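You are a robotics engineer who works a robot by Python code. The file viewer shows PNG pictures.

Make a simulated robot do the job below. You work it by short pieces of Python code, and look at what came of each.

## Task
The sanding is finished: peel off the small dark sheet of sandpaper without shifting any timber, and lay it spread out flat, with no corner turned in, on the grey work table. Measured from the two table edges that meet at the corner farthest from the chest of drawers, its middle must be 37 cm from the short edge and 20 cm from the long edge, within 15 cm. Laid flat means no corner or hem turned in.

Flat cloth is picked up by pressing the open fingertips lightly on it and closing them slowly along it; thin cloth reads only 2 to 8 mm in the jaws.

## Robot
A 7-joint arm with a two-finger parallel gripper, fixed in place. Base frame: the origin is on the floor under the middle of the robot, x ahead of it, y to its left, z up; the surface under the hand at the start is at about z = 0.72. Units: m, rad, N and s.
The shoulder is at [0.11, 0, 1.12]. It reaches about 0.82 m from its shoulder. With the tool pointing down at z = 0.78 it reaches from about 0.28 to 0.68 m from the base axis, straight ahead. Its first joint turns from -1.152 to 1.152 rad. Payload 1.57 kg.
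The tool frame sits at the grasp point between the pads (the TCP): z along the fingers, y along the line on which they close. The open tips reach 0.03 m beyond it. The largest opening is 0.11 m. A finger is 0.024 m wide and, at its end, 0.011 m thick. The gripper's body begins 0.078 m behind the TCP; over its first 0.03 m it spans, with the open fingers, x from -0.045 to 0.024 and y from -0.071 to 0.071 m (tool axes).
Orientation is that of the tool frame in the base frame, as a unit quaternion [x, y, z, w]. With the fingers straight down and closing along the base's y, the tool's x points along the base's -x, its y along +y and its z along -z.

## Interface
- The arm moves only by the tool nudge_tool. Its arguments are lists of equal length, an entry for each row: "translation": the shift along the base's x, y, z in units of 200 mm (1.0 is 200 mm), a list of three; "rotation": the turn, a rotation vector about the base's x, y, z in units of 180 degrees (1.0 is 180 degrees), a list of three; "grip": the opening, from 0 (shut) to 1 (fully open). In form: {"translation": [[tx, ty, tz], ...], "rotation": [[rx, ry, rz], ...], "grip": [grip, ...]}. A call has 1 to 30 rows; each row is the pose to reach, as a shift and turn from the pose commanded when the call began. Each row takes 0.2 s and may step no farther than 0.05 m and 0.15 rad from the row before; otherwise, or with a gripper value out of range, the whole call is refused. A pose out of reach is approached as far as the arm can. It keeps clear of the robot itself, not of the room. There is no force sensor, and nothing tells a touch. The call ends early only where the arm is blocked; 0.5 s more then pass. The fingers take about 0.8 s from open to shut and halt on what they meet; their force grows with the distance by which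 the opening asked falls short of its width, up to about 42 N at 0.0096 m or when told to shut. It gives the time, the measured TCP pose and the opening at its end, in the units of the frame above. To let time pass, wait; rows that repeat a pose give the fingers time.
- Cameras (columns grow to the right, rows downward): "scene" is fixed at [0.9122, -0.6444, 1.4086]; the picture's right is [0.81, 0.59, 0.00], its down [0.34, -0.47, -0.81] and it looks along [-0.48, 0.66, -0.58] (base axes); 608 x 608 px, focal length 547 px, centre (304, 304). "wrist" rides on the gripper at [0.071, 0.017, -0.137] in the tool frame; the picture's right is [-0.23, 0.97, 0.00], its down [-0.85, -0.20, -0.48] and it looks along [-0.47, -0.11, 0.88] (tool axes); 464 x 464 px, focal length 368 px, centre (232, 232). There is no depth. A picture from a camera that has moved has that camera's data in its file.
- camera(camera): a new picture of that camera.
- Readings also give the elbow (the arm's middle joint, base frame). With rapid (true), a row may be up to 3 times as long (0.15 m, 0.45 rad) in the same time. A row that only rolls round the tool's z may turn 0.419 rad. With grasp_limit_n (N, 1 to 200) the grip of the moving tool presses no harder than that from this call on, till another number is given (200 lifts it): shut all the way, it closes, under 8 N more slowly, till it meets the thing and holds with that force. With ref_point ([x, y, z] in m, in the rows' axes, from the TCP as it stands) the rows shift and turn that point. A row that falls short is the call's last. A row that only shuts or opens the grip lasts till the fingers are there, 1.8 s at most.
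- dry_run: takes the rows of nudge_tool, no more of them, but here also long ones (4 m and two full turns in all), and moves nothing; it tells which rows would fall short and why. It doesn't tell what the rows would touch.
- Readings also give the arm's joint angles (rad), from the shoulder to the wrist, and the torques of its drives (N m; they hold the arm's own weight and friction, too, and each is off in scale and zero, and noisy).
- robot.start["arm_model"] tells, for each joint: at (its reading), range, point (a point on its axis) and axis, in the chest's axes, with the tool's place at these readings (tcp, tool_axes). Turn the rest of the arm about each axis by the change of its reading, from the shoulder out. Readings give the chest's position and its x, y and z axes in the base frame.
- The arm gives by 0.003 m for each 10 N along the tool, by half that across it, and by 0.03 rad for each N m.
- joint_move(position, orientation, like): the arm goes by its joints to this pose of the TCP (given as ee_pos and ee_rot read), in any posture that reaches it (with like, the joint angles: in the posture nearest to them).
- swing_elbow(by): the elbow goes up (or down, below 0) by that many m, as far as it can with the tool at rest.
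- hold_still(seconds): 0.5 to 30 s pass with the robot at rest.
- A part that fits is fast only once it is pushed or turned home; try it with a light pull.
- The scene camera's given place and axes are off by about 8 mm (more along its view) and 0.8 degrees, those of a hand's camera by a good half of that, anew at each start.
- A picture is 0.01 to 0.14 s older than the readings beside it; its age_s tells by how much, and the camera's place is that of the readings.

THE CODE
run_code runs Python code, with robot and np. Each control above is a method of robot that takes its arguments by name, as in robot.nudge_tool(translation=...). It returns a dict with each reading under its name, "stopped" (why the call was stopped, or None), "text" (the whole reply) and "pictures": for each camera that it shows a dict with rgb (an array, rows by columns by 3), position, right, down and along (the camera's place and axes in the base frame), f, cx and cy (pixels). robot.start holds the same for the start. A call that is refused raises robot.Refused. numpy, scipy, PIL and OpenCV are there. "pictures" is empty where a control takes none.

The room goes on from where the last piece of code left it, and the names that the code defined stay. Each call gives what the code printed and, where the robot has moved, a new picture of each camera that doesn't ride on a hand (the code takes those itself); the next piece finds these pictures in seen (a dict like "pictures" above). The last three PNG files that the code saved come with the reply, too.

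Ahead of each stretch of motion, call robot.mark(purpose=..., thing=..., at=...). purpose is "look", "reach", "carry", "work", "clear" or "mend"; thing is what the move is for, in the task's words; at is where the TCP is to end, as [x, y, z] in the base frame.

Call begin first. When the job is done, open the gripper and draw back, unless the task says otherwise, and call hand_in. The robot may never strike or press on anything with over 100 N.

Request:
begin()

```text
The code runs in /workdir/runs/start0.
t: 0.0
ee_pos: [0.4351, 0.1846, 1.0285]
ee_rot: [-0.001, 1.0, 0.001, -0.001]
finger_gap: 0.1101
joint angles: [-0.644, 0.461, -0.002, 1.852, 0.002, 0.829, 0.639]
joint torques: [0.3, -7.57, 0.05, -3.5, -0.41, 0.08, 0.01]
elbow: [0.2519, 0.103, 1.4123]
chest position: [0.1091, 0.0009, 1.1201]
chest axes: [[1.0, 0.0, 0.0], [0.0, 1.0, 0.0], [0.0, 0.0, 1.0]]
at 0 s; pictures: scene
```

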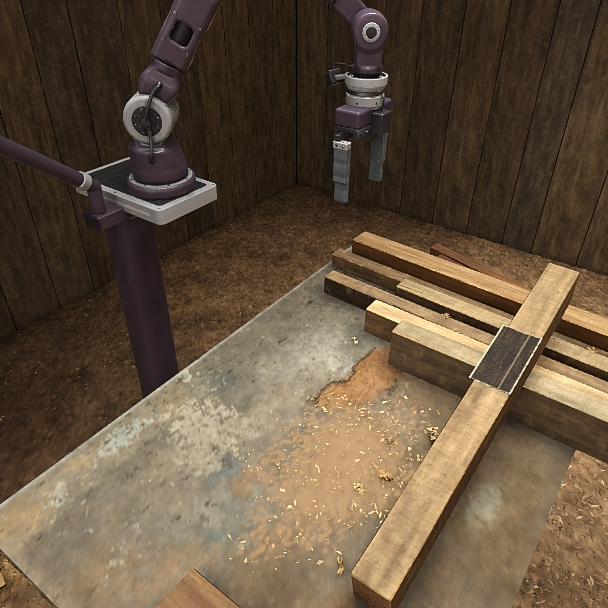

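```python
from PIL import Image
print(robot.start.keys())
print(robot.start['text'])
print(robot.start['arm_model'])
s=robot.camera(camera='scene'); w=robot.camera(camera='wrist')
S=s['pictures']['scene']; W=w['pictures']['wrist']
for P in (S,W): print({k:v for k,v in P.items() if k!='rgb'})
Image.fromarray(S['rgb']).resize((1216,1216),Image.LANCZOS).save('s.png')
Image.fromarray(W['rgb']).resize((928,928),Image.LANCZOS).save('w.png')
Image.fromarray(S['rgb']).crop((440,300,580,420)).resize((1120,960),Image.LANCZOS).save('sc.png')
```

```text
dict_keys(['stopped', 'text', 't', 'ee_pos', 'ee_rot', 'finger_gap', 'joint angles', 'joint torques', 'elbow', 'chest position', 'chest axes', 'pictures', 'arm_model'])
t: 0.0
ee_pos: [0.4351, 0.1846, 1.0285]
ee_rot: [-0.001, 1.0, 0.001, -0.001]
finger_gap: 0.1101
joint angles: [-0.644, 0.461, -0.002, 1.852, 0.002, 0.829, 0.639]
joint torques: [0.3, -7.57, 0.05, -3.5, -0.41, 0.08, 0.01]
elbow: [0.2519, 0.103, 1.4123]
chest position: [0.1091, 0.0009, 1.1201]
chest axes: [[1.0, 0.0, 0.0], [0.0, 1.0, 0.0], [0.0, 0.0, 1.0]]
{'at': [-0.64368, 0.46042, -0.00262, 1.85179, 0.00192, 0.82868, 0.63931], 'range': [[-1.11701, 1.11701], [-1.46608, 2.05949], [-2.56563, 2.56563], [0.03491, 2.56563], [-2.86234, 2.86234], [-2.00713, 2.00713], [-3.00197, 3.00197]], 'point': [[0.0, 0.0, -0.114], [0.0, 0.0, 0.0], [0.0359, 0.0269, 0.0904], [0.1389, 0.1041, 0.2894], [0.1996, 0.1494, 0.2566], [0.3252, 0.1852, 0.1447], [0.3253, 0.1852, 0.0807]], 'axis': [[0.0, 0.0, -1.0], [-0.6002, 0.7999, 0.0], [0.3554, 0.2667, 0.8958], [-0.5983, 0.8013, -0.0011], [0.5914, 0.4406, -0.6754], [-0.5973, 0.802, 0.0002], [0.0004, 0.0006, -1.0]], 'slides': [False, False, False, False, False, False, False], 'tcp': [0.3253, 0.1853, -0.0923], 'tool_axes': [[-1.0, -0.0009, -0.0004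], [-0.0009, 1.0, 0.0006], [0.0004, 0.0006, -1.0]]}
{'position': array([ 0.9122, -0.6444,  1.4086]), 'right': array([0.8089, 0.588 , 0.    ]), 'down': array([ 0.341 , -0.4691, -0.8146]), 'along': array([-0.479 ,  0.6589, -0.58  ]), 'f': 547.3, 'cx': 304.0, 'cy': 304.0, 'age_s': 0.028}
{'position': array([0.3622, 0.2021, 1.1653]), 'right': array([2.263e-01, 9.740e-01, 6.000e-04]), 'down': array([ 0.8553, -0.199 ,  0.4784]), 'along': array([ 0.4661, -0.1077, -0.8782]), 'f': 368.1, 'cx': 232.0, 'cy': 232.0, 'age_s': 0.045}
at 0 s; pictures: s.png, w.png, sc.png
```

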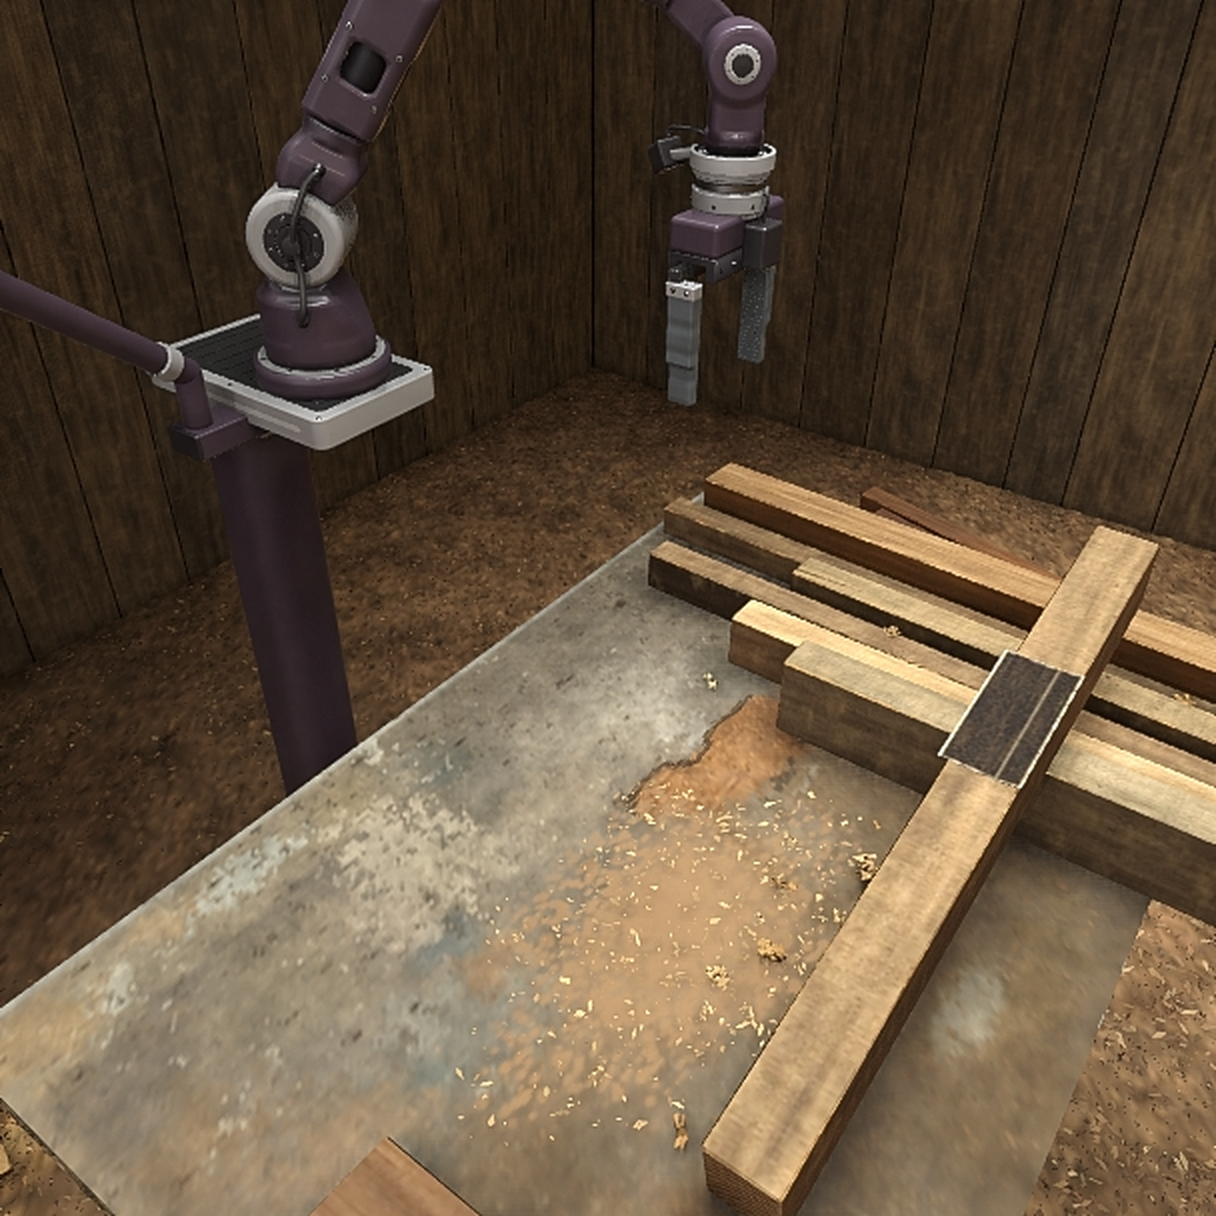

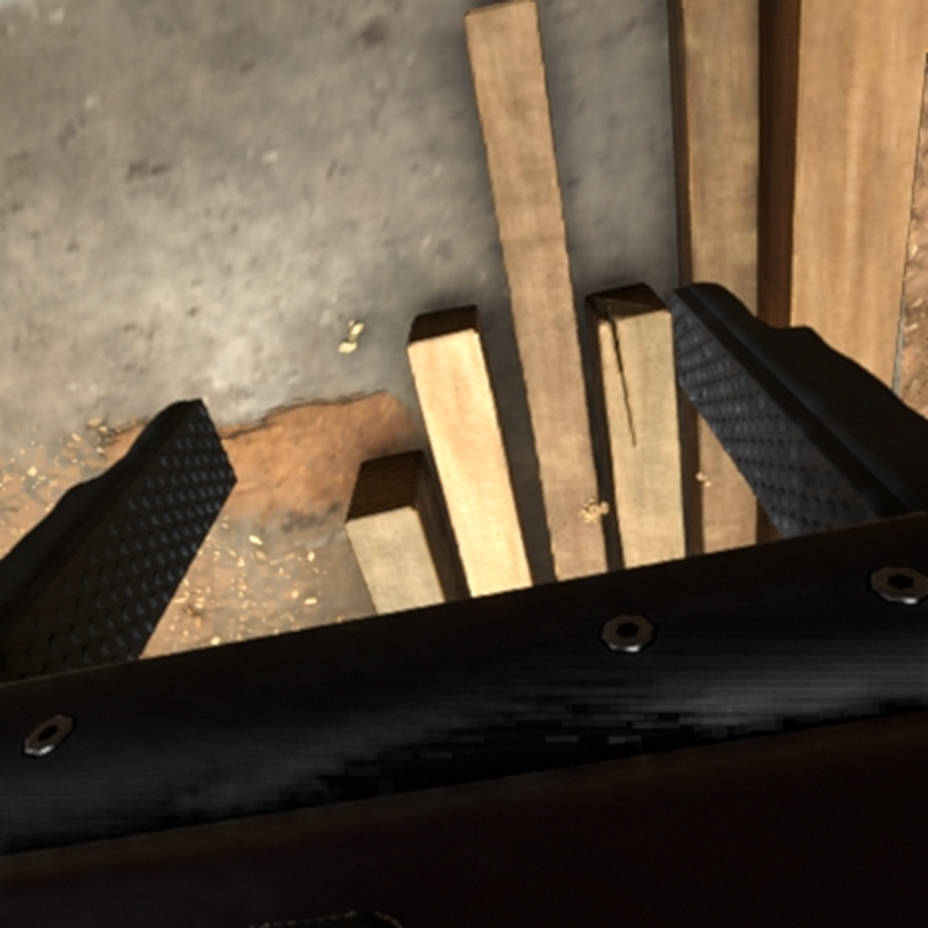

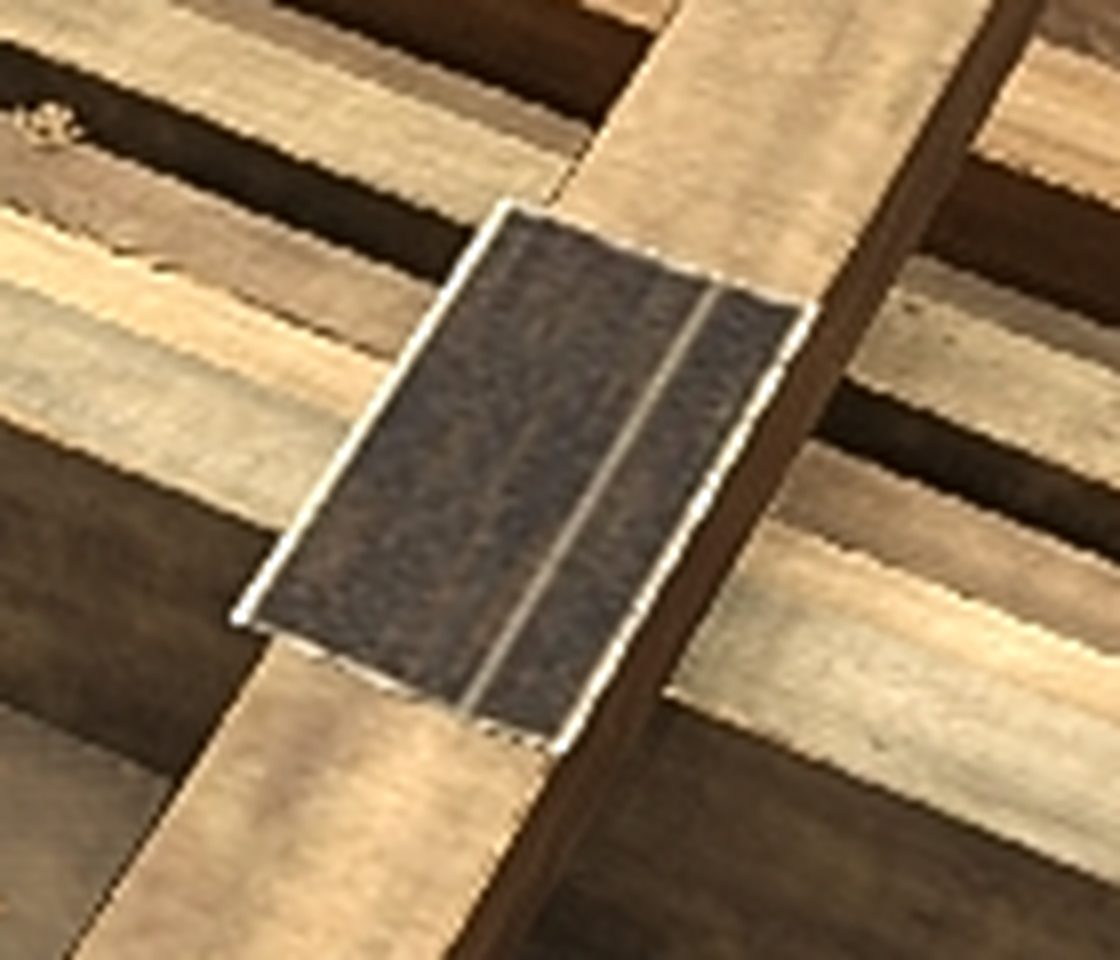

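```python
def ray(P,u,v):
    d=P['along']+P['right']*(u-P['cx'])/P['f']+P['down']*(v-P['cy'])/P['f']
    return np.array(P['position']),d/np.linalg.norm(d)
def onz(P,u,v,z):
    o,d=ray(P,u,v); return o+d*(z-o[2])/d[2]
def proj(P,X):
    d=np.array(X)-P['position']; zz=d@P['along']
    return np.array([P['cx']+P['f']*(d@P['right'])/zz,P['cy']+P['f']*(d@P['down'])/zz])
def tri(*obs):
    A=np.zeros((3,3));b=np.zeros(3);R=[]
    for P,u,v in obs:
        o,d=ray(P,u,v);M=np.eye(3)-np.outer(d,d);A+=M;b+=M@o;R.append((o,M))
    X=np.linalg.solve(A,b)
    return X.round(4),[round(float(np.linalg.norm(M@(X-o))),4) for o,M in R]
np.set_printoptions(precision=4,suppress=True)
print('shaving on table',tri((S,711/2,681/2),(W,351/2,337/2)))
print('shaving on timber',tri((S,892/2,631/2),(W,594/2,511/2)))
print('t1 corner',tri((S,783/2,662/2),(W,346/2,521/2)))
print('t1 corner b',tri((S,805/2,641/2),(W,414/2,506/2)))
print('t2 corner',tri((S,732/2,620/2),(W,408/2,343/2)))
print('t2 corner b',tri((S,751/2,600/2),(W,477/2,329/2)))
print('t3 corner',tri((S,650/2,553/2),(W,466/2,14/2)))
print('t4 corner',tri((S,793/2,573/2),(W,598/2,321/2)))
im=Image.fromarray(S['rgb'])
im.crop((400,200,608,330)).resize((1248,780),Image.LANCZOS).save('a.png')
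im.crop((0,470,304,608)).resize((1216,552),Image.LANCZOS).save('b.png')
Image.fromarray((255*(S['rgb']/255.)**0.55).astype(np.uint8)).resize((1216,1216),Image.LANCZOS).save('c.png')
```

```text
shaving on table (array([0.4963, 0.0991, 0.7169]), [0.0019, 0.0019])
shaving on timber (array([0.6286, 0.2261, 0.7611]), [0.001, 0.001])
t1 corner (array([0.5818, 0.0789, 0.7935]), [0.0004, 0.0004])
t1 corner b (array([0.5821, 0.1211, 0.7916]), [0.0006, 0.0006])
t2 corner (array([0.4923, 0.1407, 0.7657]), [0.0016, 0.0016])
t2 corner b (array([0.4919, 0.1803, 0.7675]), [0.0009, 0.0009])
t3 corner (array([0.3451, 0.2096, 0.7545]), [0.0031, 0.0031])
t4 corner (array([0.5031, 0.2474, 0.7685]), [0.0017, 0.0017])
at 0 s; pictures: a.png, b.png, c.png
```

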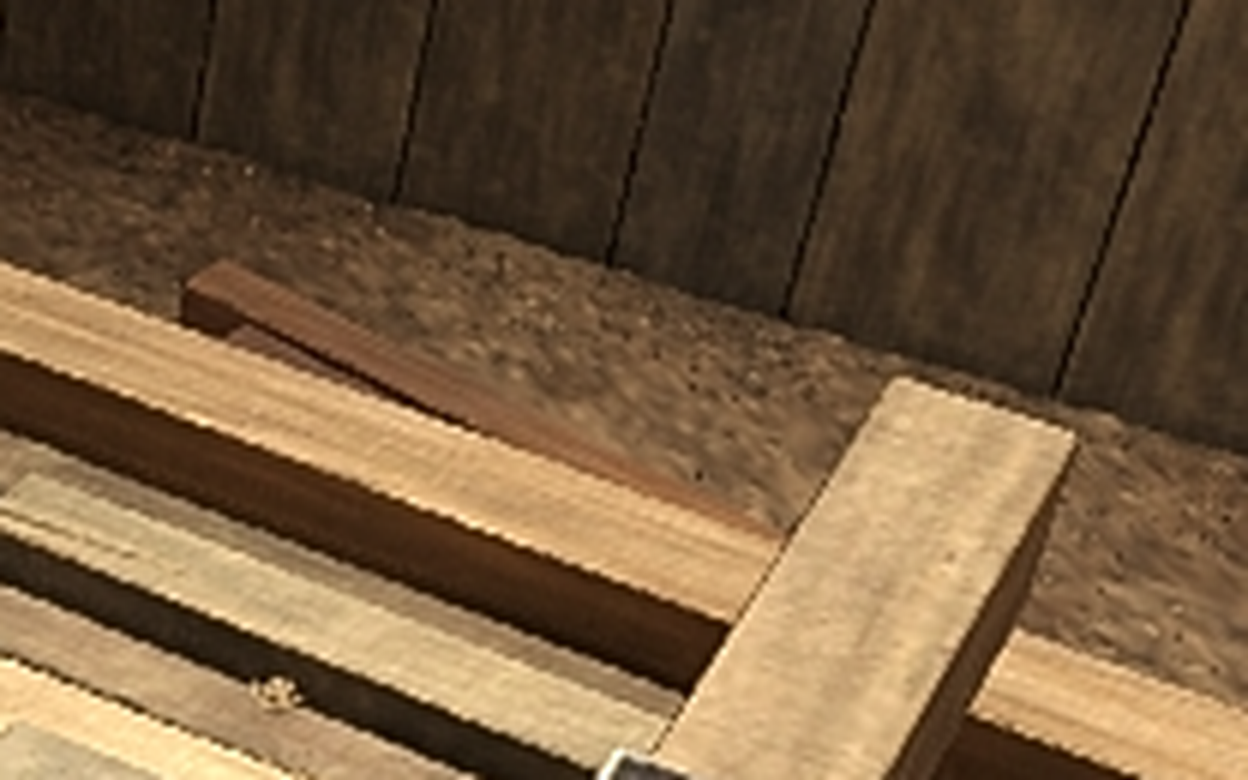

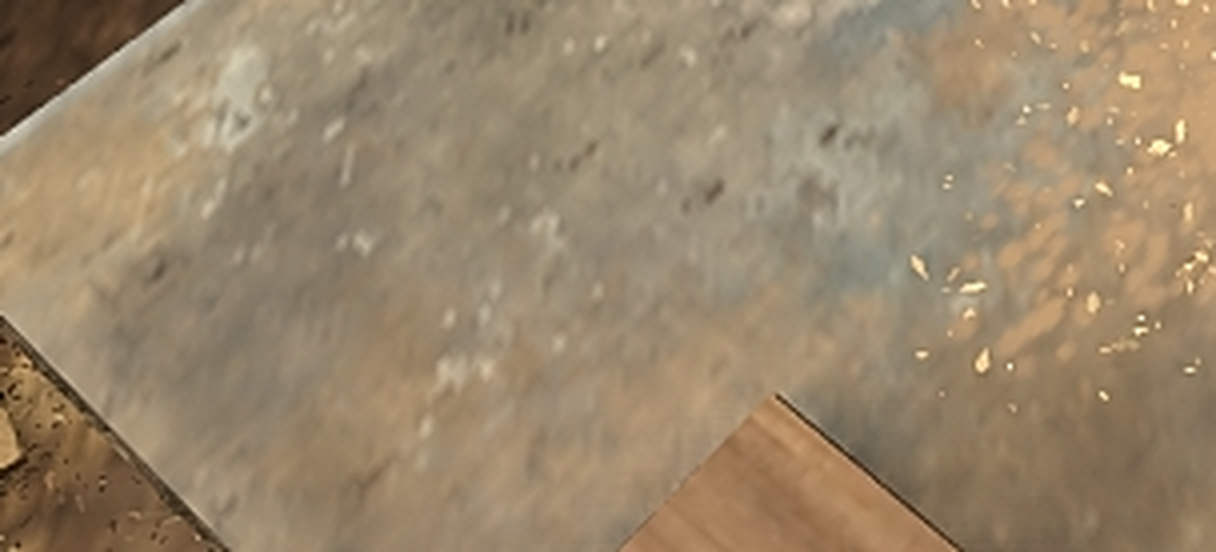

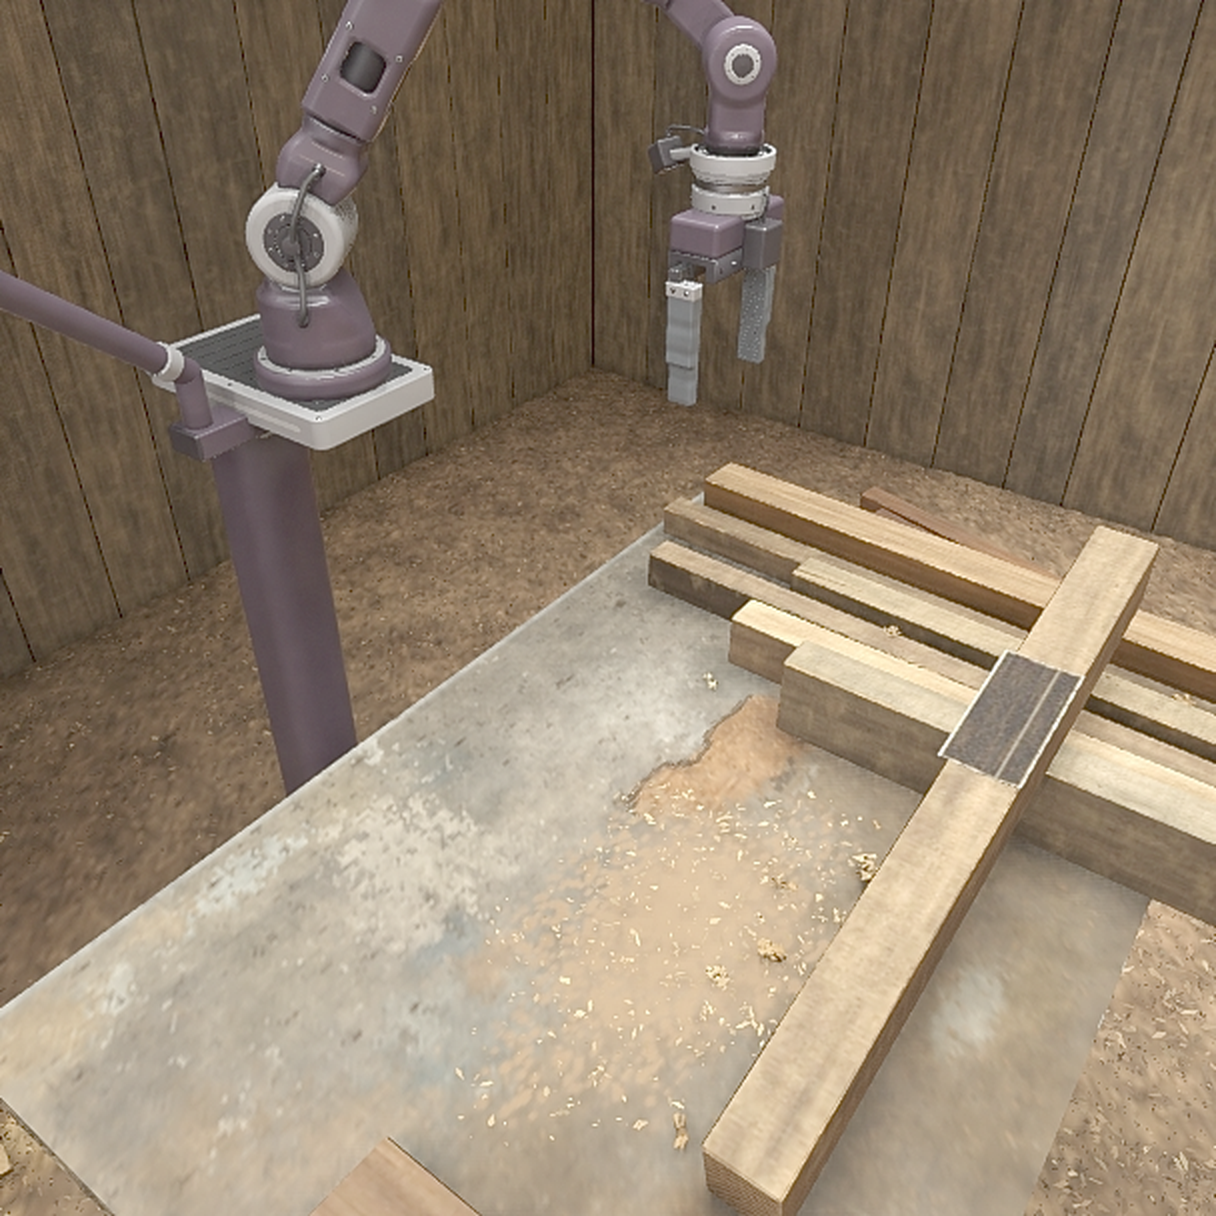

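```python
import cv2
for n,(u,v) in dict(e1=(0,1008),e2=(350,752),e3=(660,524),e4=(700,493),s1=(0,1098),s2=(112,1216),f1=(1149,902),f2=(1027,1216),blk=(388,1137),beam_b1=(706,1188)).items():
    print(n,onz(S,u/2,v/2,0.72))
for z in (0.76,0.8,0.82,0.84):
    print(z,[onz(S,u/2,v/2,z)[:2] for u,v in [(703,1147),(782,1203),(1099,526),(1159,545)]])
    print('  sheet',[onz(S,440+u/8,300+v/8,z)[:2] for u,v in [(232,622),(562,753),(820,308),(503,200)]])
def topview(P,z,x0,x1,y0,y1,res=0.001):
    xs=np.arange(x1,x0,-res); ys=np.arange(y1,y0,-res)
    X,Y=np.meshgrid(xs,ys,indexing='ij')
    d=np.stack([X,Y,np.full_like(X,z)],-1)-P['position']
    zz=d@P['along']
    u=P['cx']+P['f']*(d@P['right'])/zz; v=P['cy']+P['f']*(d@P['down'])/zz
    return cv2.remap(P['rgb'],(u-0.5).astype(np.float32),(v-0.5).astype(np.float32),cv2.INTER_CUBIC)
Image.fromarray(topview(S,0.72,0.1,1.2,-0.7,0.6,0.001)).save('top.png')
```

```text
e1 [ 0.2816 -0.5182  0.72  ]
e2 [ 0.2861 -0.1848  0.72  ]
e3 [0.2911 0.3174 0.72  ]
e4 [0.2899 0.4108 0.72  ]
s1 [ 0.3468 -0.5553  0.72  ]
s2 [ 0.4746 -0.5564  0.72  ]
f1 [0.9229 0.0655 0.72  ]
f2 [ 0.9256 -0.2286  0.72  ]
blk [ 0.575  -0.4223  0.72  ]
beam_b1 [ 0.7584 -0.3293  0.72  ]
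0.76 [array([ 0.753 , -0.3278]), array([ 0.8075, -0.329 ]), array([0.7351, 0.5526]), array([0.8009, 0.5502])]
  sheet [array([0.7343, 0.0824]), array([0.805 , 0.0851]), array([0.8043, 0.2654]), array([0.7297, 0.2624])]
0.8 [array([ 0.7628, -0.3473]), array([ 0.814 , -0.3484]), array([0.746 , 0.4788]), array([0.8078, 0.4765])]
  sheet [array([0.7453, 0.0376]), array([0.8116, 0.0401]), array([0.811 , 0.2093]), array([0.741 , 0.2065])]
0.82 [array([ 0.7677, -0.3571]), array([ 0.8172, -0.3582]), array([0.7515, 0.4419]), array([0.8112, 0.4397])]
  sheet [array([0.7508, 0.0152]), array([0.8149, 0.0176]), array([0.8143, 0.1812]), array([0.7466, 0.1785])]
0.84 [array([ 0.7726, -0.3668]), array([ 0.8204, -0.3679]), array([0.757, 0.405]), array([0.8147, 0.4028])]
  sheet [array([ 0.7563, -0.0072]), array([ 0.8182, -0.0049]), array([0.8176, 0.1531]), array([0.7522, 0.1505])]
at 0 s; pictures: top.png
```

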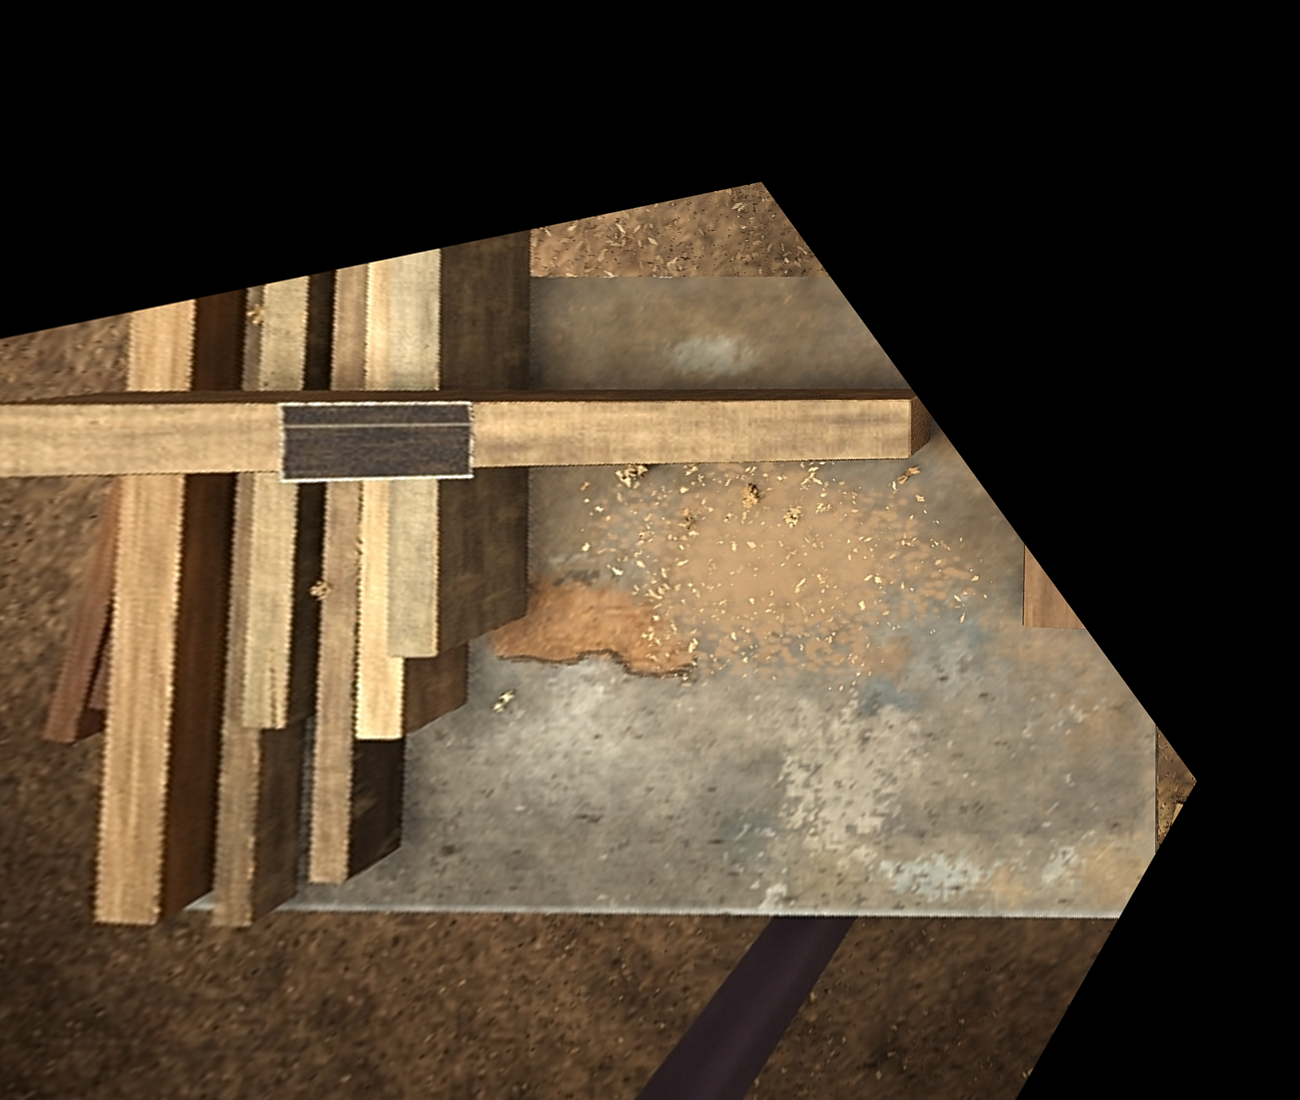

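```python
from scipy.spatial.transform import Rotation as Rot, Slerp
from scipy.interpolate import CubicSpline, PchipInterpolator
print('far short edge', onz(W,897/2,372/2,0.72), onz(W,926/2,60/2,0.72), 'near edge', onz(W,10/2,10/2,0.72))
cmd={'p':np.array(robot.start['ee_pos']),'R':Rot.from_quat(robot.start['ee_rot']),'g':1.0}
def mkR(z,x):
    z=np.array(z,float);z/=np.linalg.norm(z);x=np.array(x,float);x-=z*(x@z);x/=np.linalg.norm(x)
    return Rot.from_matrix(np.stack([x,np.cross(z,x),z],1))
def plan(wps,dp=0.04,dr=0.13,nmin=2,base=None):
    b=base or cmd
    P=[b['p']]+[np.array(w[0],float) for w in wps]
    Rs=[b['R']]+[w[1] for w in wps]; G=[b['g']]+[w[2] for w in wps]
    RV=[(r*b['R'].inv()).as_rotvec() for r in Rs]
    L=[0]
    for i in range(1,len(P)):
        L.append(L[-1]+max(np.linalg.norm(P[i]-P[i-1])/dp,(Rs[i]*Rs[i-1].inv()).magnitude()/dr,1e-3))
    f=PchipInterpolator(L,np.c_[P,RV,G])
    n=max(nmin,int(np.ceil(L[-1])))
    while True:
        t=np.arange(1,n+1)/n
        a=min(0.3,2.0/n); v=1/(1-a)
        s=np.where(t<a,v*t*t/(2*a),np.where(t>1-a,1-v*(1-t)**2/(2*a),v*(t-a/2)))
        Q=f(s*L[-1]); Q0=np.vstack([f(0),Q])
        rr=Rot.from_rotvec(Q0[:,3:6])
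        if np.linalg.norm(np.diff(Q0[:,:3],axis=0),axis=1).max()<=min(0.049,dp*1.2) and (rr[1:]*rr[:-1].inv()).magnitude().max()<=min(0.147,dr*1.2): break
        n+=1
    return dict(translation=((Q[:,:3]-b['p'])/0.2).tolist(),rotation=(Q[:,3:6]/np.pi).tolist(),grip=np.clip(Q[:,6],0,1).tolist())
def go(wps,extra={},**k):
    rows=plan(wps,**k)
    r=robot.nudge_tool(**rows,**extra)
    cmd.update(p=np.array(wps[-1][0],float),R=wps[-1][1],g=wps[-1][2])
    print(len(rows['grip']),'rows; stopped:',r['stopped']); print(r['text'])
    print('pos err',np.array(r['ee_pos'])-cmd['p'],'rot err',(Rot.from_quat(r['ee_rot'])*cmd['R'].inv()).as_rotvec())
    return r
R0=Rot.from_quat(robot.start['ee_rot'])
camT=dict(position=R0.inv().apply(W['position']-np.array(robot.start['ee_pos'])),**{k:R0.inv().apply(W[k]) for k in('right','down','along')})
def camat(p,R):
    return dict(position=np.array(p)+R.apply(camT['position']),**{k:R.apply(camT[k]) for k in('right','down','along')},f=W['f'],cx=232,cy=232)
pL=np.array([0.53,0.06,1.0]); RL=mkR([0.27,-0.47,-0.84],[-0.3,0.95,0])
C=camat(pL,RL)
for X in [(0.575,-0.42,0.72),(0.62,-0.45,0.82),(0.75,-0.5,0.82),(0.92,-0.556,0.72),(0.285,-0.556,0.72),(0.485,-0.186,0.72)]: print(X,proj(C,X))
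rows=plan([(pL,RL,1.0)]); print(len(rows['grip'])); print(robot.dry_run(**rows)['text'])
```

```text
far short edge [0.596  0.4348 0.72  ] [0.4164 0.4414 0.72  ] near edge [ 0.286  -0.0201  0.72  ]
(0.575, -0.42, 0.72) [192.4296 243.9639]
(0.62, -0.45, 0.82) [226.3655 292.9332]
(0.75, -0.5, 0.82) [284.8665 290.4275]
(0.92, -0.556, 0.72) [331.4074 249.1896]
(0.285, -0.556, 0.72) [ 52.7796 301.5098]
(0.485, -0.186, 0.72) [128.061  165.0232]
12
every row is in reach
at 0 s; pictures: scene
```

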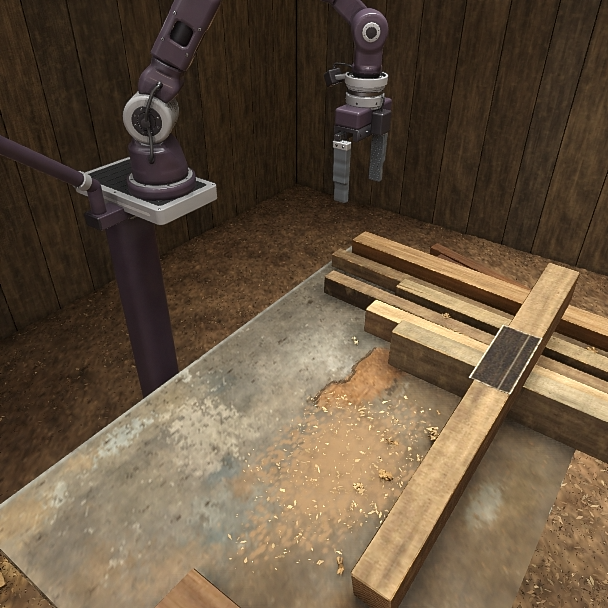

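```python
pL=np.array([0.56,0.06,0.99]); RL=mkR([0.33,-0.54,-0.77],[-0.22,0.95,0])
C=camat(pL,RL)
for X in [(0.575,-0.42,0.72),(0.62,-0.45,0.82),(0.75,-0.5,0.82),(0.92,-0.556,0.72),(0.285,-0.556,0.72),(0.485,-0.186,0.72)]: print(X,proj(C,X))
d=robot.dry_run(**plan([(pL,RL,1.0)]))['text']; print(d)
if 'every row' in d:
    robot.mark(purpose='look',thing='chest of drawers, on the way to the sandpaper',at=pL.tolist())
    r=go([(pL,RL,1.0)])
    W1=robot.camera(camera='wrist')['pictures']['wrist']
    Image.fromarray((255*(W1['rgb']/255.)**0.75).astype(np.uint8)).resize((928,928),Image.LANCZOS).save('w.png')
```

```text
(0.575, -0.42, 0.72) [178.5129 233.6344]
(0.62, -0.45, 0.82) [219.8143 277.3157]
(0.75, -0.5, 0.82) [278.5851 264.5511]
(0.92, -0.556, 0.72) [320.9986 214.4204]
(0.285, -0.556, 0.72) [ 50.7806 309.8915]
(0.485, -0.186, 0.72) [ 93.4077 170.1502]
every row is in reach
13 rows; stopped: None
t: 3.1
ee_pos: [0.559, 0.0609, 0.9885]
ee_rot: [0.62, 0.708, -0.105, 0.321]
finger_gap: 0.1101
joint angles: [-1.0, 0.916, -0.709, 1.81, -0.283, 0.559, 2.197]
joint torques: [-0.19, -9.02, -3.06, -2.12, -0.62, 0.15, -0.03]
elbow: [0.2755, 0.2268, 1.3093]
joints allow a turn about the tool's z of: [1.222, -5.934]
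chest position: [0.1091, 0.0009, 1.1201]
chest axes: [[1.0, 0.0, 0.0], [0.0, 1.0, 0.0], [0.0, 0.0, 1.0]]
pos err [-0.001   0.0009 -0.0015] rot err [-0.0021  0.0012 -0.0106]
at 3 s; pictures: scene, w.png
```

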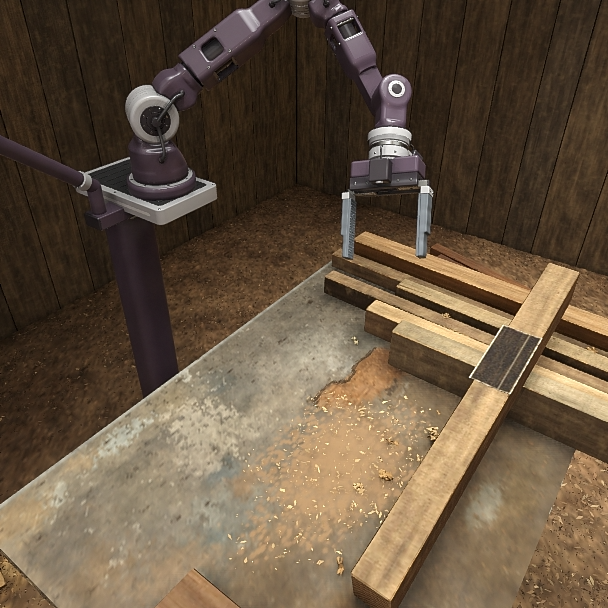

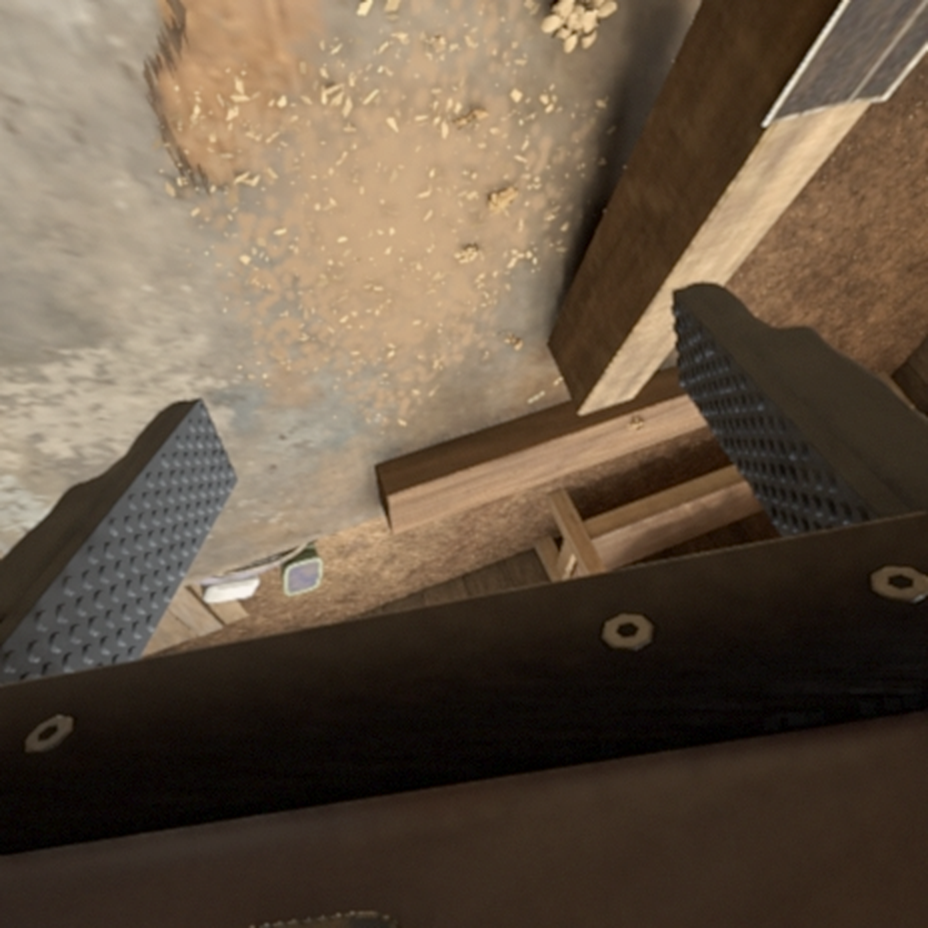

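```python
im=Image.fromarray(W1['rgb'])
im.crop((354,0,464,110)).resize((1100,1100),Image.BICUBIC).save('a.png')
Image.fromarray((255*(W1['rgb']/255.)**0.65).astype(np.uint8)).crop((60,160,464,340)).resize((1616,720),Image.LANCZOS).save('b.png')
print('sheet near-left',tri((S,440+232/8,300+622/8),(W1,764/2,125/2)))
print('sheet near-right',tri((S,440+562/8,300+753/8),(W1,886/2,100/2)))
print('beam end top',tri((S,703/2,1147/2),(W1,578/2,415/2)))
print('beam end bottom',tri((S,706/2,1188/2),(W1,548/2,344/2)))
print('shaving',tri((S,770/2,950/2),(W1,501/2,198/2)),tri((S,716/2,974/2),(W1,468/2,253/2)),tri((S,681/2,1130/2),(W1,513/2,341/2)))
print('blk',tri((S,388/2,1137/2),(W1,387/2,494/2)))
Image.fromarray(S['rgb']).crop((330,540,430,608)).resize((1000,680),Image.BICUBIC).save('c.png')
```

```text
sheet near-left (array([ 0.7596, -0.0135,  0.8472]), [0.002, 0.002])
sheet near-right (array([ 0.8217, -0.0144,  0.851 ]), [0.0026, 0.0026])
beam end top (array([ 0.7594, -0.3403,  0.7858]), [0.0001, 0.0001])
beam end bottom (array([ 0.7596, -0.3268,  0.7166]), [0.0021, 0.0021])
shaving (array([ 0.7029, -0.1458,  0.715 ]), [0.0009, 0.0009]) (array([ 0.6809, -0.188 ,  0.7145]), [0.0009, 0.0009]) (array([ 0.7252, -0.3052,  0.7166]), [0.0006, 0.0006])
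blk (array([ 0.5905, -0.4327,  0.752 ]), [0.0002, 0.0002])
at 3 s; pictures: a.png, b.png, c.png
```

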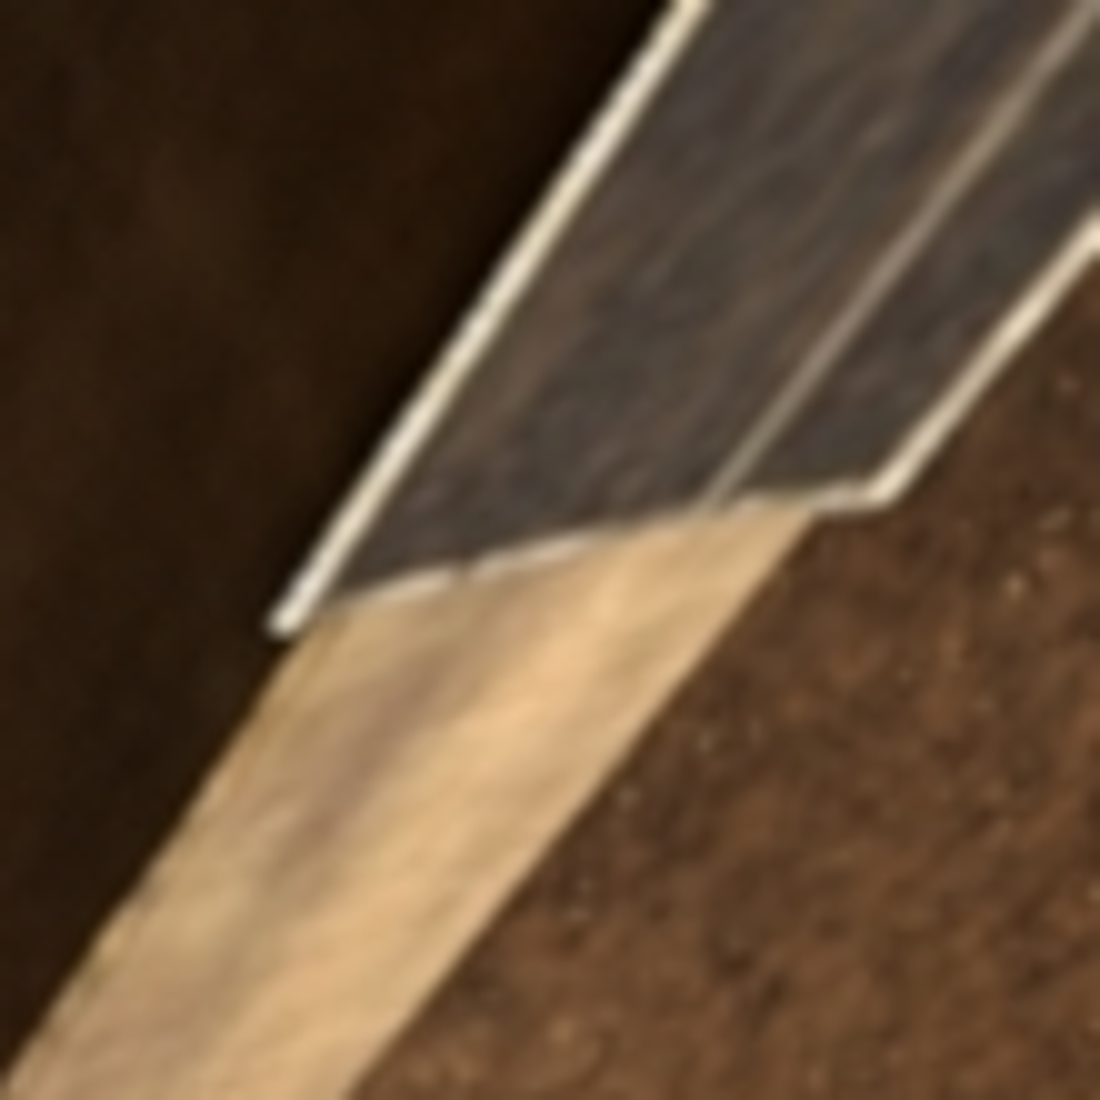

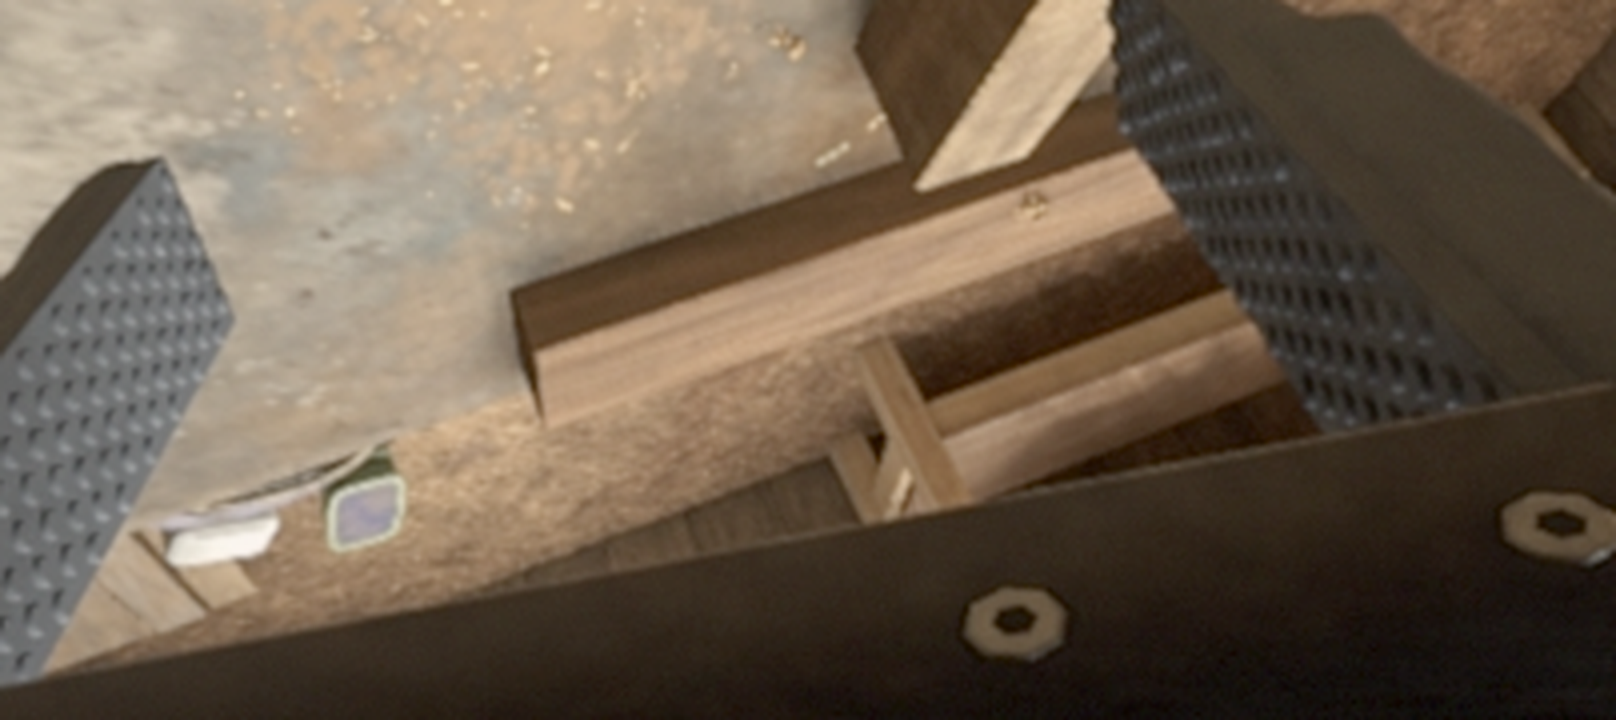

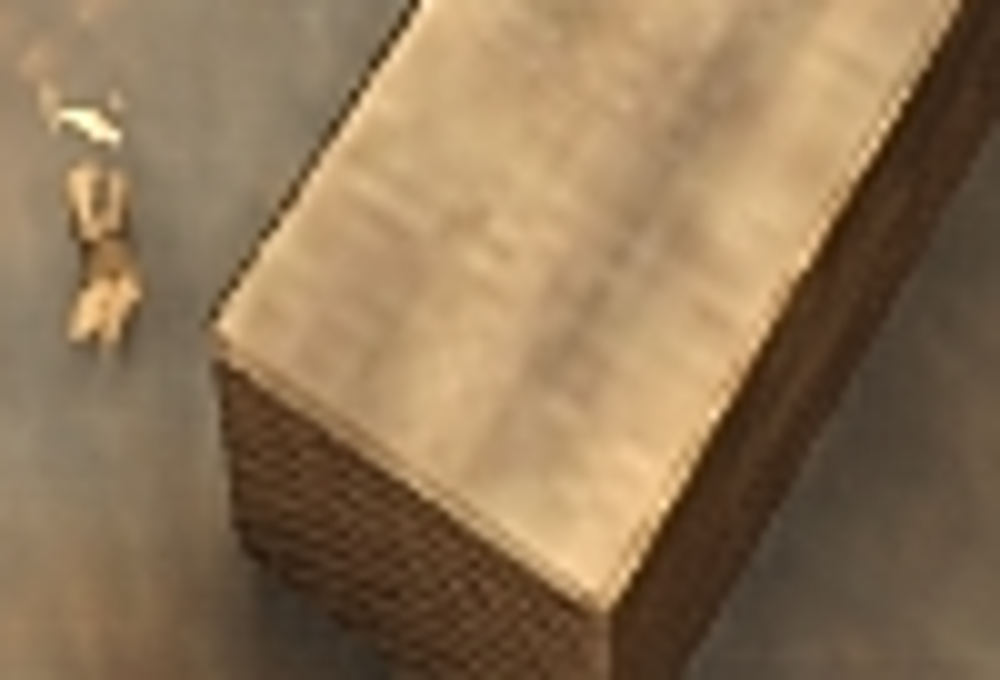

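```python
print('room corner',onz(S,297,183,0),'wall +y',onz(S,608,277,0),'wall -x',onz(S,0,338,0))
print('wall -y',onz(W1,540/2,548/2,0),'wall +x',onz(W1,893/2,376/2,0),'bin',onz(W1,303/2,560/2,0))
def bear(P,u,v):
    o,d=ray(P,u,v); return np.round(np.degrees([np.arctan2(d[1],d[0]),np.arcsin(d[2])]))
def dirR(bearing,theta,roll=0):
    b,t=np.radians([bearing,theta])
    R=mkR([np.cos(b)*np.cos(t),np.sin(b)*np.cos(t),-np.sin(t)],[-np.sin(b),np.cos(b),0])
    return R*Rot.from_rotvec([0,0,np.radians(roll)])
print('now',[bear(W1,*p) for p in [(464,0),(464,130),(464,255),(300,285)]])
# beam plane
def onplane(P,u,v,p0,n):
    o,d=ray(P,u,v); return o+d*((np.array(p0)-o)@n)/(d@n)
sl=np.arctan2(0.844-0.7858,-0.0135+0.3403); print('slope',np.degrees(sl))
nb=np.array([0,-np.sin(sl),np.cos(sl)])
for u,v in [(232,622),(562,753),(820,308),(503,200)]: print(onplane(S,440+u/8,300+v/8,(0.7596,-0.0135,0.848),nb))
for u,v in [(703,1147),(782,1203),(1099,526),(1159,545)]: print(onplane(S,u/2,v/2,(0.7594,-0.3403,0.7858),nb))
Rg=Rot.from_rotvec([sl,0,0])*dirR(0,32)
pV=np.array([0.63,0.055,0.94]); RV=dirR(-27,38,0)
for p,R in ((pV,RV),([0.70,0.05,0.89],Rg)):
    C=camat(p,R); print([bear(C,*q) for q in [(464,0),(464,130),(464,255),(300,285)]],[proj(C,X) for X in [(0.76,-0.0135,0.848),(0.757,0.115,0.87),(0.82,0.115,0.87)]])
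print(robot.dry_run(**plan([(pV,RV,0.3),([0.73,0.05,0.875],Rg,0.3)]))['text'])
```

```text
room corner [-1.077   2.0153  0.    ] wall +y [0.7908 1.9876 0.    ] wall -x [-1.1141  0.0328  0.    ]
wall -y [ 1.4299 -3.0886  0.    ] wall +x [ 3.1655 -2.5619  0.    ] bin [ 0.4052 -2.2581  0.    ]
now [array([-30., -32.]), array([-40., -20.]), array([-50.,  -7.]), array([-71., -14.])]
slope 10.097969957386221
[ 0.7583 -0.0157  0.8476]
[ 0.8196 -0.0138  0.8479]
[0.8226 0.1109 0.8701]
[0.7606 0.1089 0.8698]
[ 0.7593 -0.3404  0.7858]
[ 0.8117 -0.3414  0.7856]
[0.7731 0.2959 0.8991]
[0.8248 0.2945 0.8988]
[array([-30., -10.]), array([-45.,  -9.]), array([-61.,  -7.]), array([-71., -27.])] [array([253.0035, 130.6184]), array([180.6633, -37.1094]), array([230.447, -97.813])]
[array([-2., -4.]), array([-17.,  -6.]), array([-34.,  -7.]), array([-38., -29.])] [array([263.9161, 271.8237]), array([210.7355,  65.7296]), array([267.4846,  44.9371])]
would fall short: row 6, 7, 8 (row 6: joint 1, 7 at its end (1 is at the shoulder); short by 0.008 m and 0.105 rad; another posture of the arm reaches the last pose)
at 3 s; pictures: scene
```

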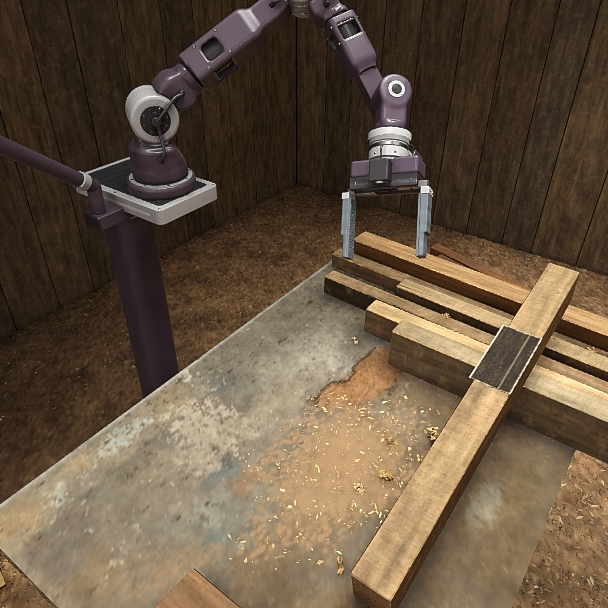

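```python
from scipy.optimize import least_squares
AM=robot.start['arm_model']; q0=np.array(AM['at']); PT=np.array(AM['point']); AX=np.array(AM['axis']); AX/=np.linalg.norm(AX,axis=1)[:,None]
CH=np.array(robot.start['chest position']); RG=np.array(AM['range'])
Rt0=Rot.from_matrix(np.array(AM['tool_axes']).T)
def fk(q,full=False):
    R=Rot.identity(); t=np.zeros(3); pts=[]
    for i in range(7):
        pts.append(R.apply(PT[i])+t+CH)
        Ri=Rot.from_rotvec(AX[i]*(q[i]-q0[i])); ti=PT[i]-Ri.apply(PT[i])
        t=R.apply(ti)+t; R=R*Ri
    p=R.apply(AM['tcp'])+t+CH
    return (p,R*Rt0,np.array(pts)) if full else (p,R*Rt0)
qn=np.array(r['joint angles']); print(fk(qn)[0],fk(qn)[1].as_quat())
def ik(p,R,qi,w=0.01):
    def f(q):
        a,b=fk(q); return np.r_[(a-p)*10,(b*R.inv()).as_rotvec()*3,w*(q-qi)]
    s=least_squares(f,np.clip(qi,RG[:,0]+.02,RG[:,1]-.02),bounds=(RG[:,0]+.01,RG[:,1]-.01)); return s.x,np.linalg.norm(s.fun[:6])
for th in (20,32,45):
    Rg=Rot.from_rotvec([sl,0,0])*dirR(0,th)
    p=np.array([0.763,0.048,0.859])-Rg.apply([0,0,0.03])
    for qi in (qn,[-0.1,0.5,0,2.1,0,-0.5,1.6]):
        q,e=ik(p,Rg,np.array(qi,float)); print(th,q,round(e,4),fk(q,True)[2][[3,5]].ravel())
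for qi in (qn,[-0.1,0.5,0,2.1,0,-0.5,1.6]):
    q,e=ik(pV,RV,np.array(qi,float)); print('via',q,round(e,4))
print('place')
for b in (0,-30,-60,30):
  for th in (40,55):
    R=dirR(b,th); p=np.array([0.485,-0.186,0.73])-0.03*np.array([np.cos(np.radians(b)),np.sin(np.radians(b)),0])-R.apply([0,0,0.03])
    q,e=ik(p,R,np.array([0.2,0.8,0,2.3,0,-0.8,1.6])); print(b,th,q,round(e,4),fk(q,True)[2][[3,5]].ravel())
```

```text
[0.559  0.0599 0.9894] [ 0.6183  0.7091 -0.1059  0.3219]
20 [-0.5513  1.4781 -0.5696  1.6238  0.1786 -0.9979  2.3431] 0.0001 [0.4038 0.1651 1.1287 0.5121 0.032  0.9488]
20 [-0.1264  1.2955  0.0951  1.6329  0.1336 -1.0243  1.6317] 0.0001 [0.4371 0.0451 1.1857 0.5121 0.032  0.9489]
32 [-0.4368  1.297  -0.4532  1.6479 -0.0985 -0.7715  2.3189] 0.0001 [0.4135 0.13   1.1878 0.5365 0.0232 0.9982]
32 [-0.1172  1.1848  0.067   1.6076  0.0974 -0.6764  1.6663] 0.0 [0.4284 0.0403 1.2219 0.5365 0.0232 0.9983]
45 [-0.2562  1.1529 -0.2355  1.5624 -0.4107 -0.408   2.3436] 0.0001 [0.4184 0.0754 1.2327 0.5741 0.0149 1.0448]
45 [-0.0971  1.1219  0.0565  1.4801 -0.0066 -0.2592  1.7514] 0.0001 [0.4222 0.0329 1.2419 0.5742 0.0149 1.0448]
via [-1.0203  1.2233 -0.8696  1.8858  0.2893 -0.1702  2.5404] 0.0001
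via [-0.3421  0.8985  0.0903  1.7457  1.3092 -0.7299  0.9165] 0.0002
place
0 40 [ 0.6516  1.4932 -0.0992  2.3205 -0.5614 -1.483   1.2436] 0.0001 [ 0.3758 -0.2059  1.1195  0.2505 -0.186   0.9016]
0 55 [ 0.5385  1.3042 -0.0828  2.3085 -0.436  -1.0632  1.3627] 0.0001 [ 0.3926 -0.1711  1.1829  0.3018 -0.186   0.9487]
-30 40 [ 0.2454  1.5637  0.0874  2.3103  0.2697 -1.6008  1.6929] 0.0001 [ 0.4362 -0.0786  1.0957  0.2819 -0.0687  0.9016]
-30 55 [ 0.2583  1.3322  0.039   2.298   0.2115 -1.0945  1.678 ] 0.0 [ 0.4315 -0.0832  1.1735  0.3264 -0.0944  0.9487]
-60 40 [-0.0121  1.4514  0.1542  1.9688  0.9972 -1.1452  1.7604] 0.0001 [0.4462 0.0091 1.1338 0.3677 0.0171 0.9016]
-60 55 [ 0.0289  1.2852  0.0358  2.0061  0.8997 -0.7246  1.7377] 0.0001 [ 0.4393 -0.0077  1.1891  0.3934 -0.0274  0.9487]
30 40 [ 0.7808  1.4335 -0.2975  1.9845 -1.2789 -1.2257  1.3588] 0.0001 [ 0.3428 -0.2417  1.1406  0.2819 -0.3033  0.9016]
30 55 [ 0.67    1.2832 -0.2422  2.0713 -1.1684 -0.8992  1.4094] 0.0001 [ 0.3637 -0.2091  1.1905  0.3264 -0.2776  0.9487]
at 3 s; pictures: none, as the robot has not moved
```

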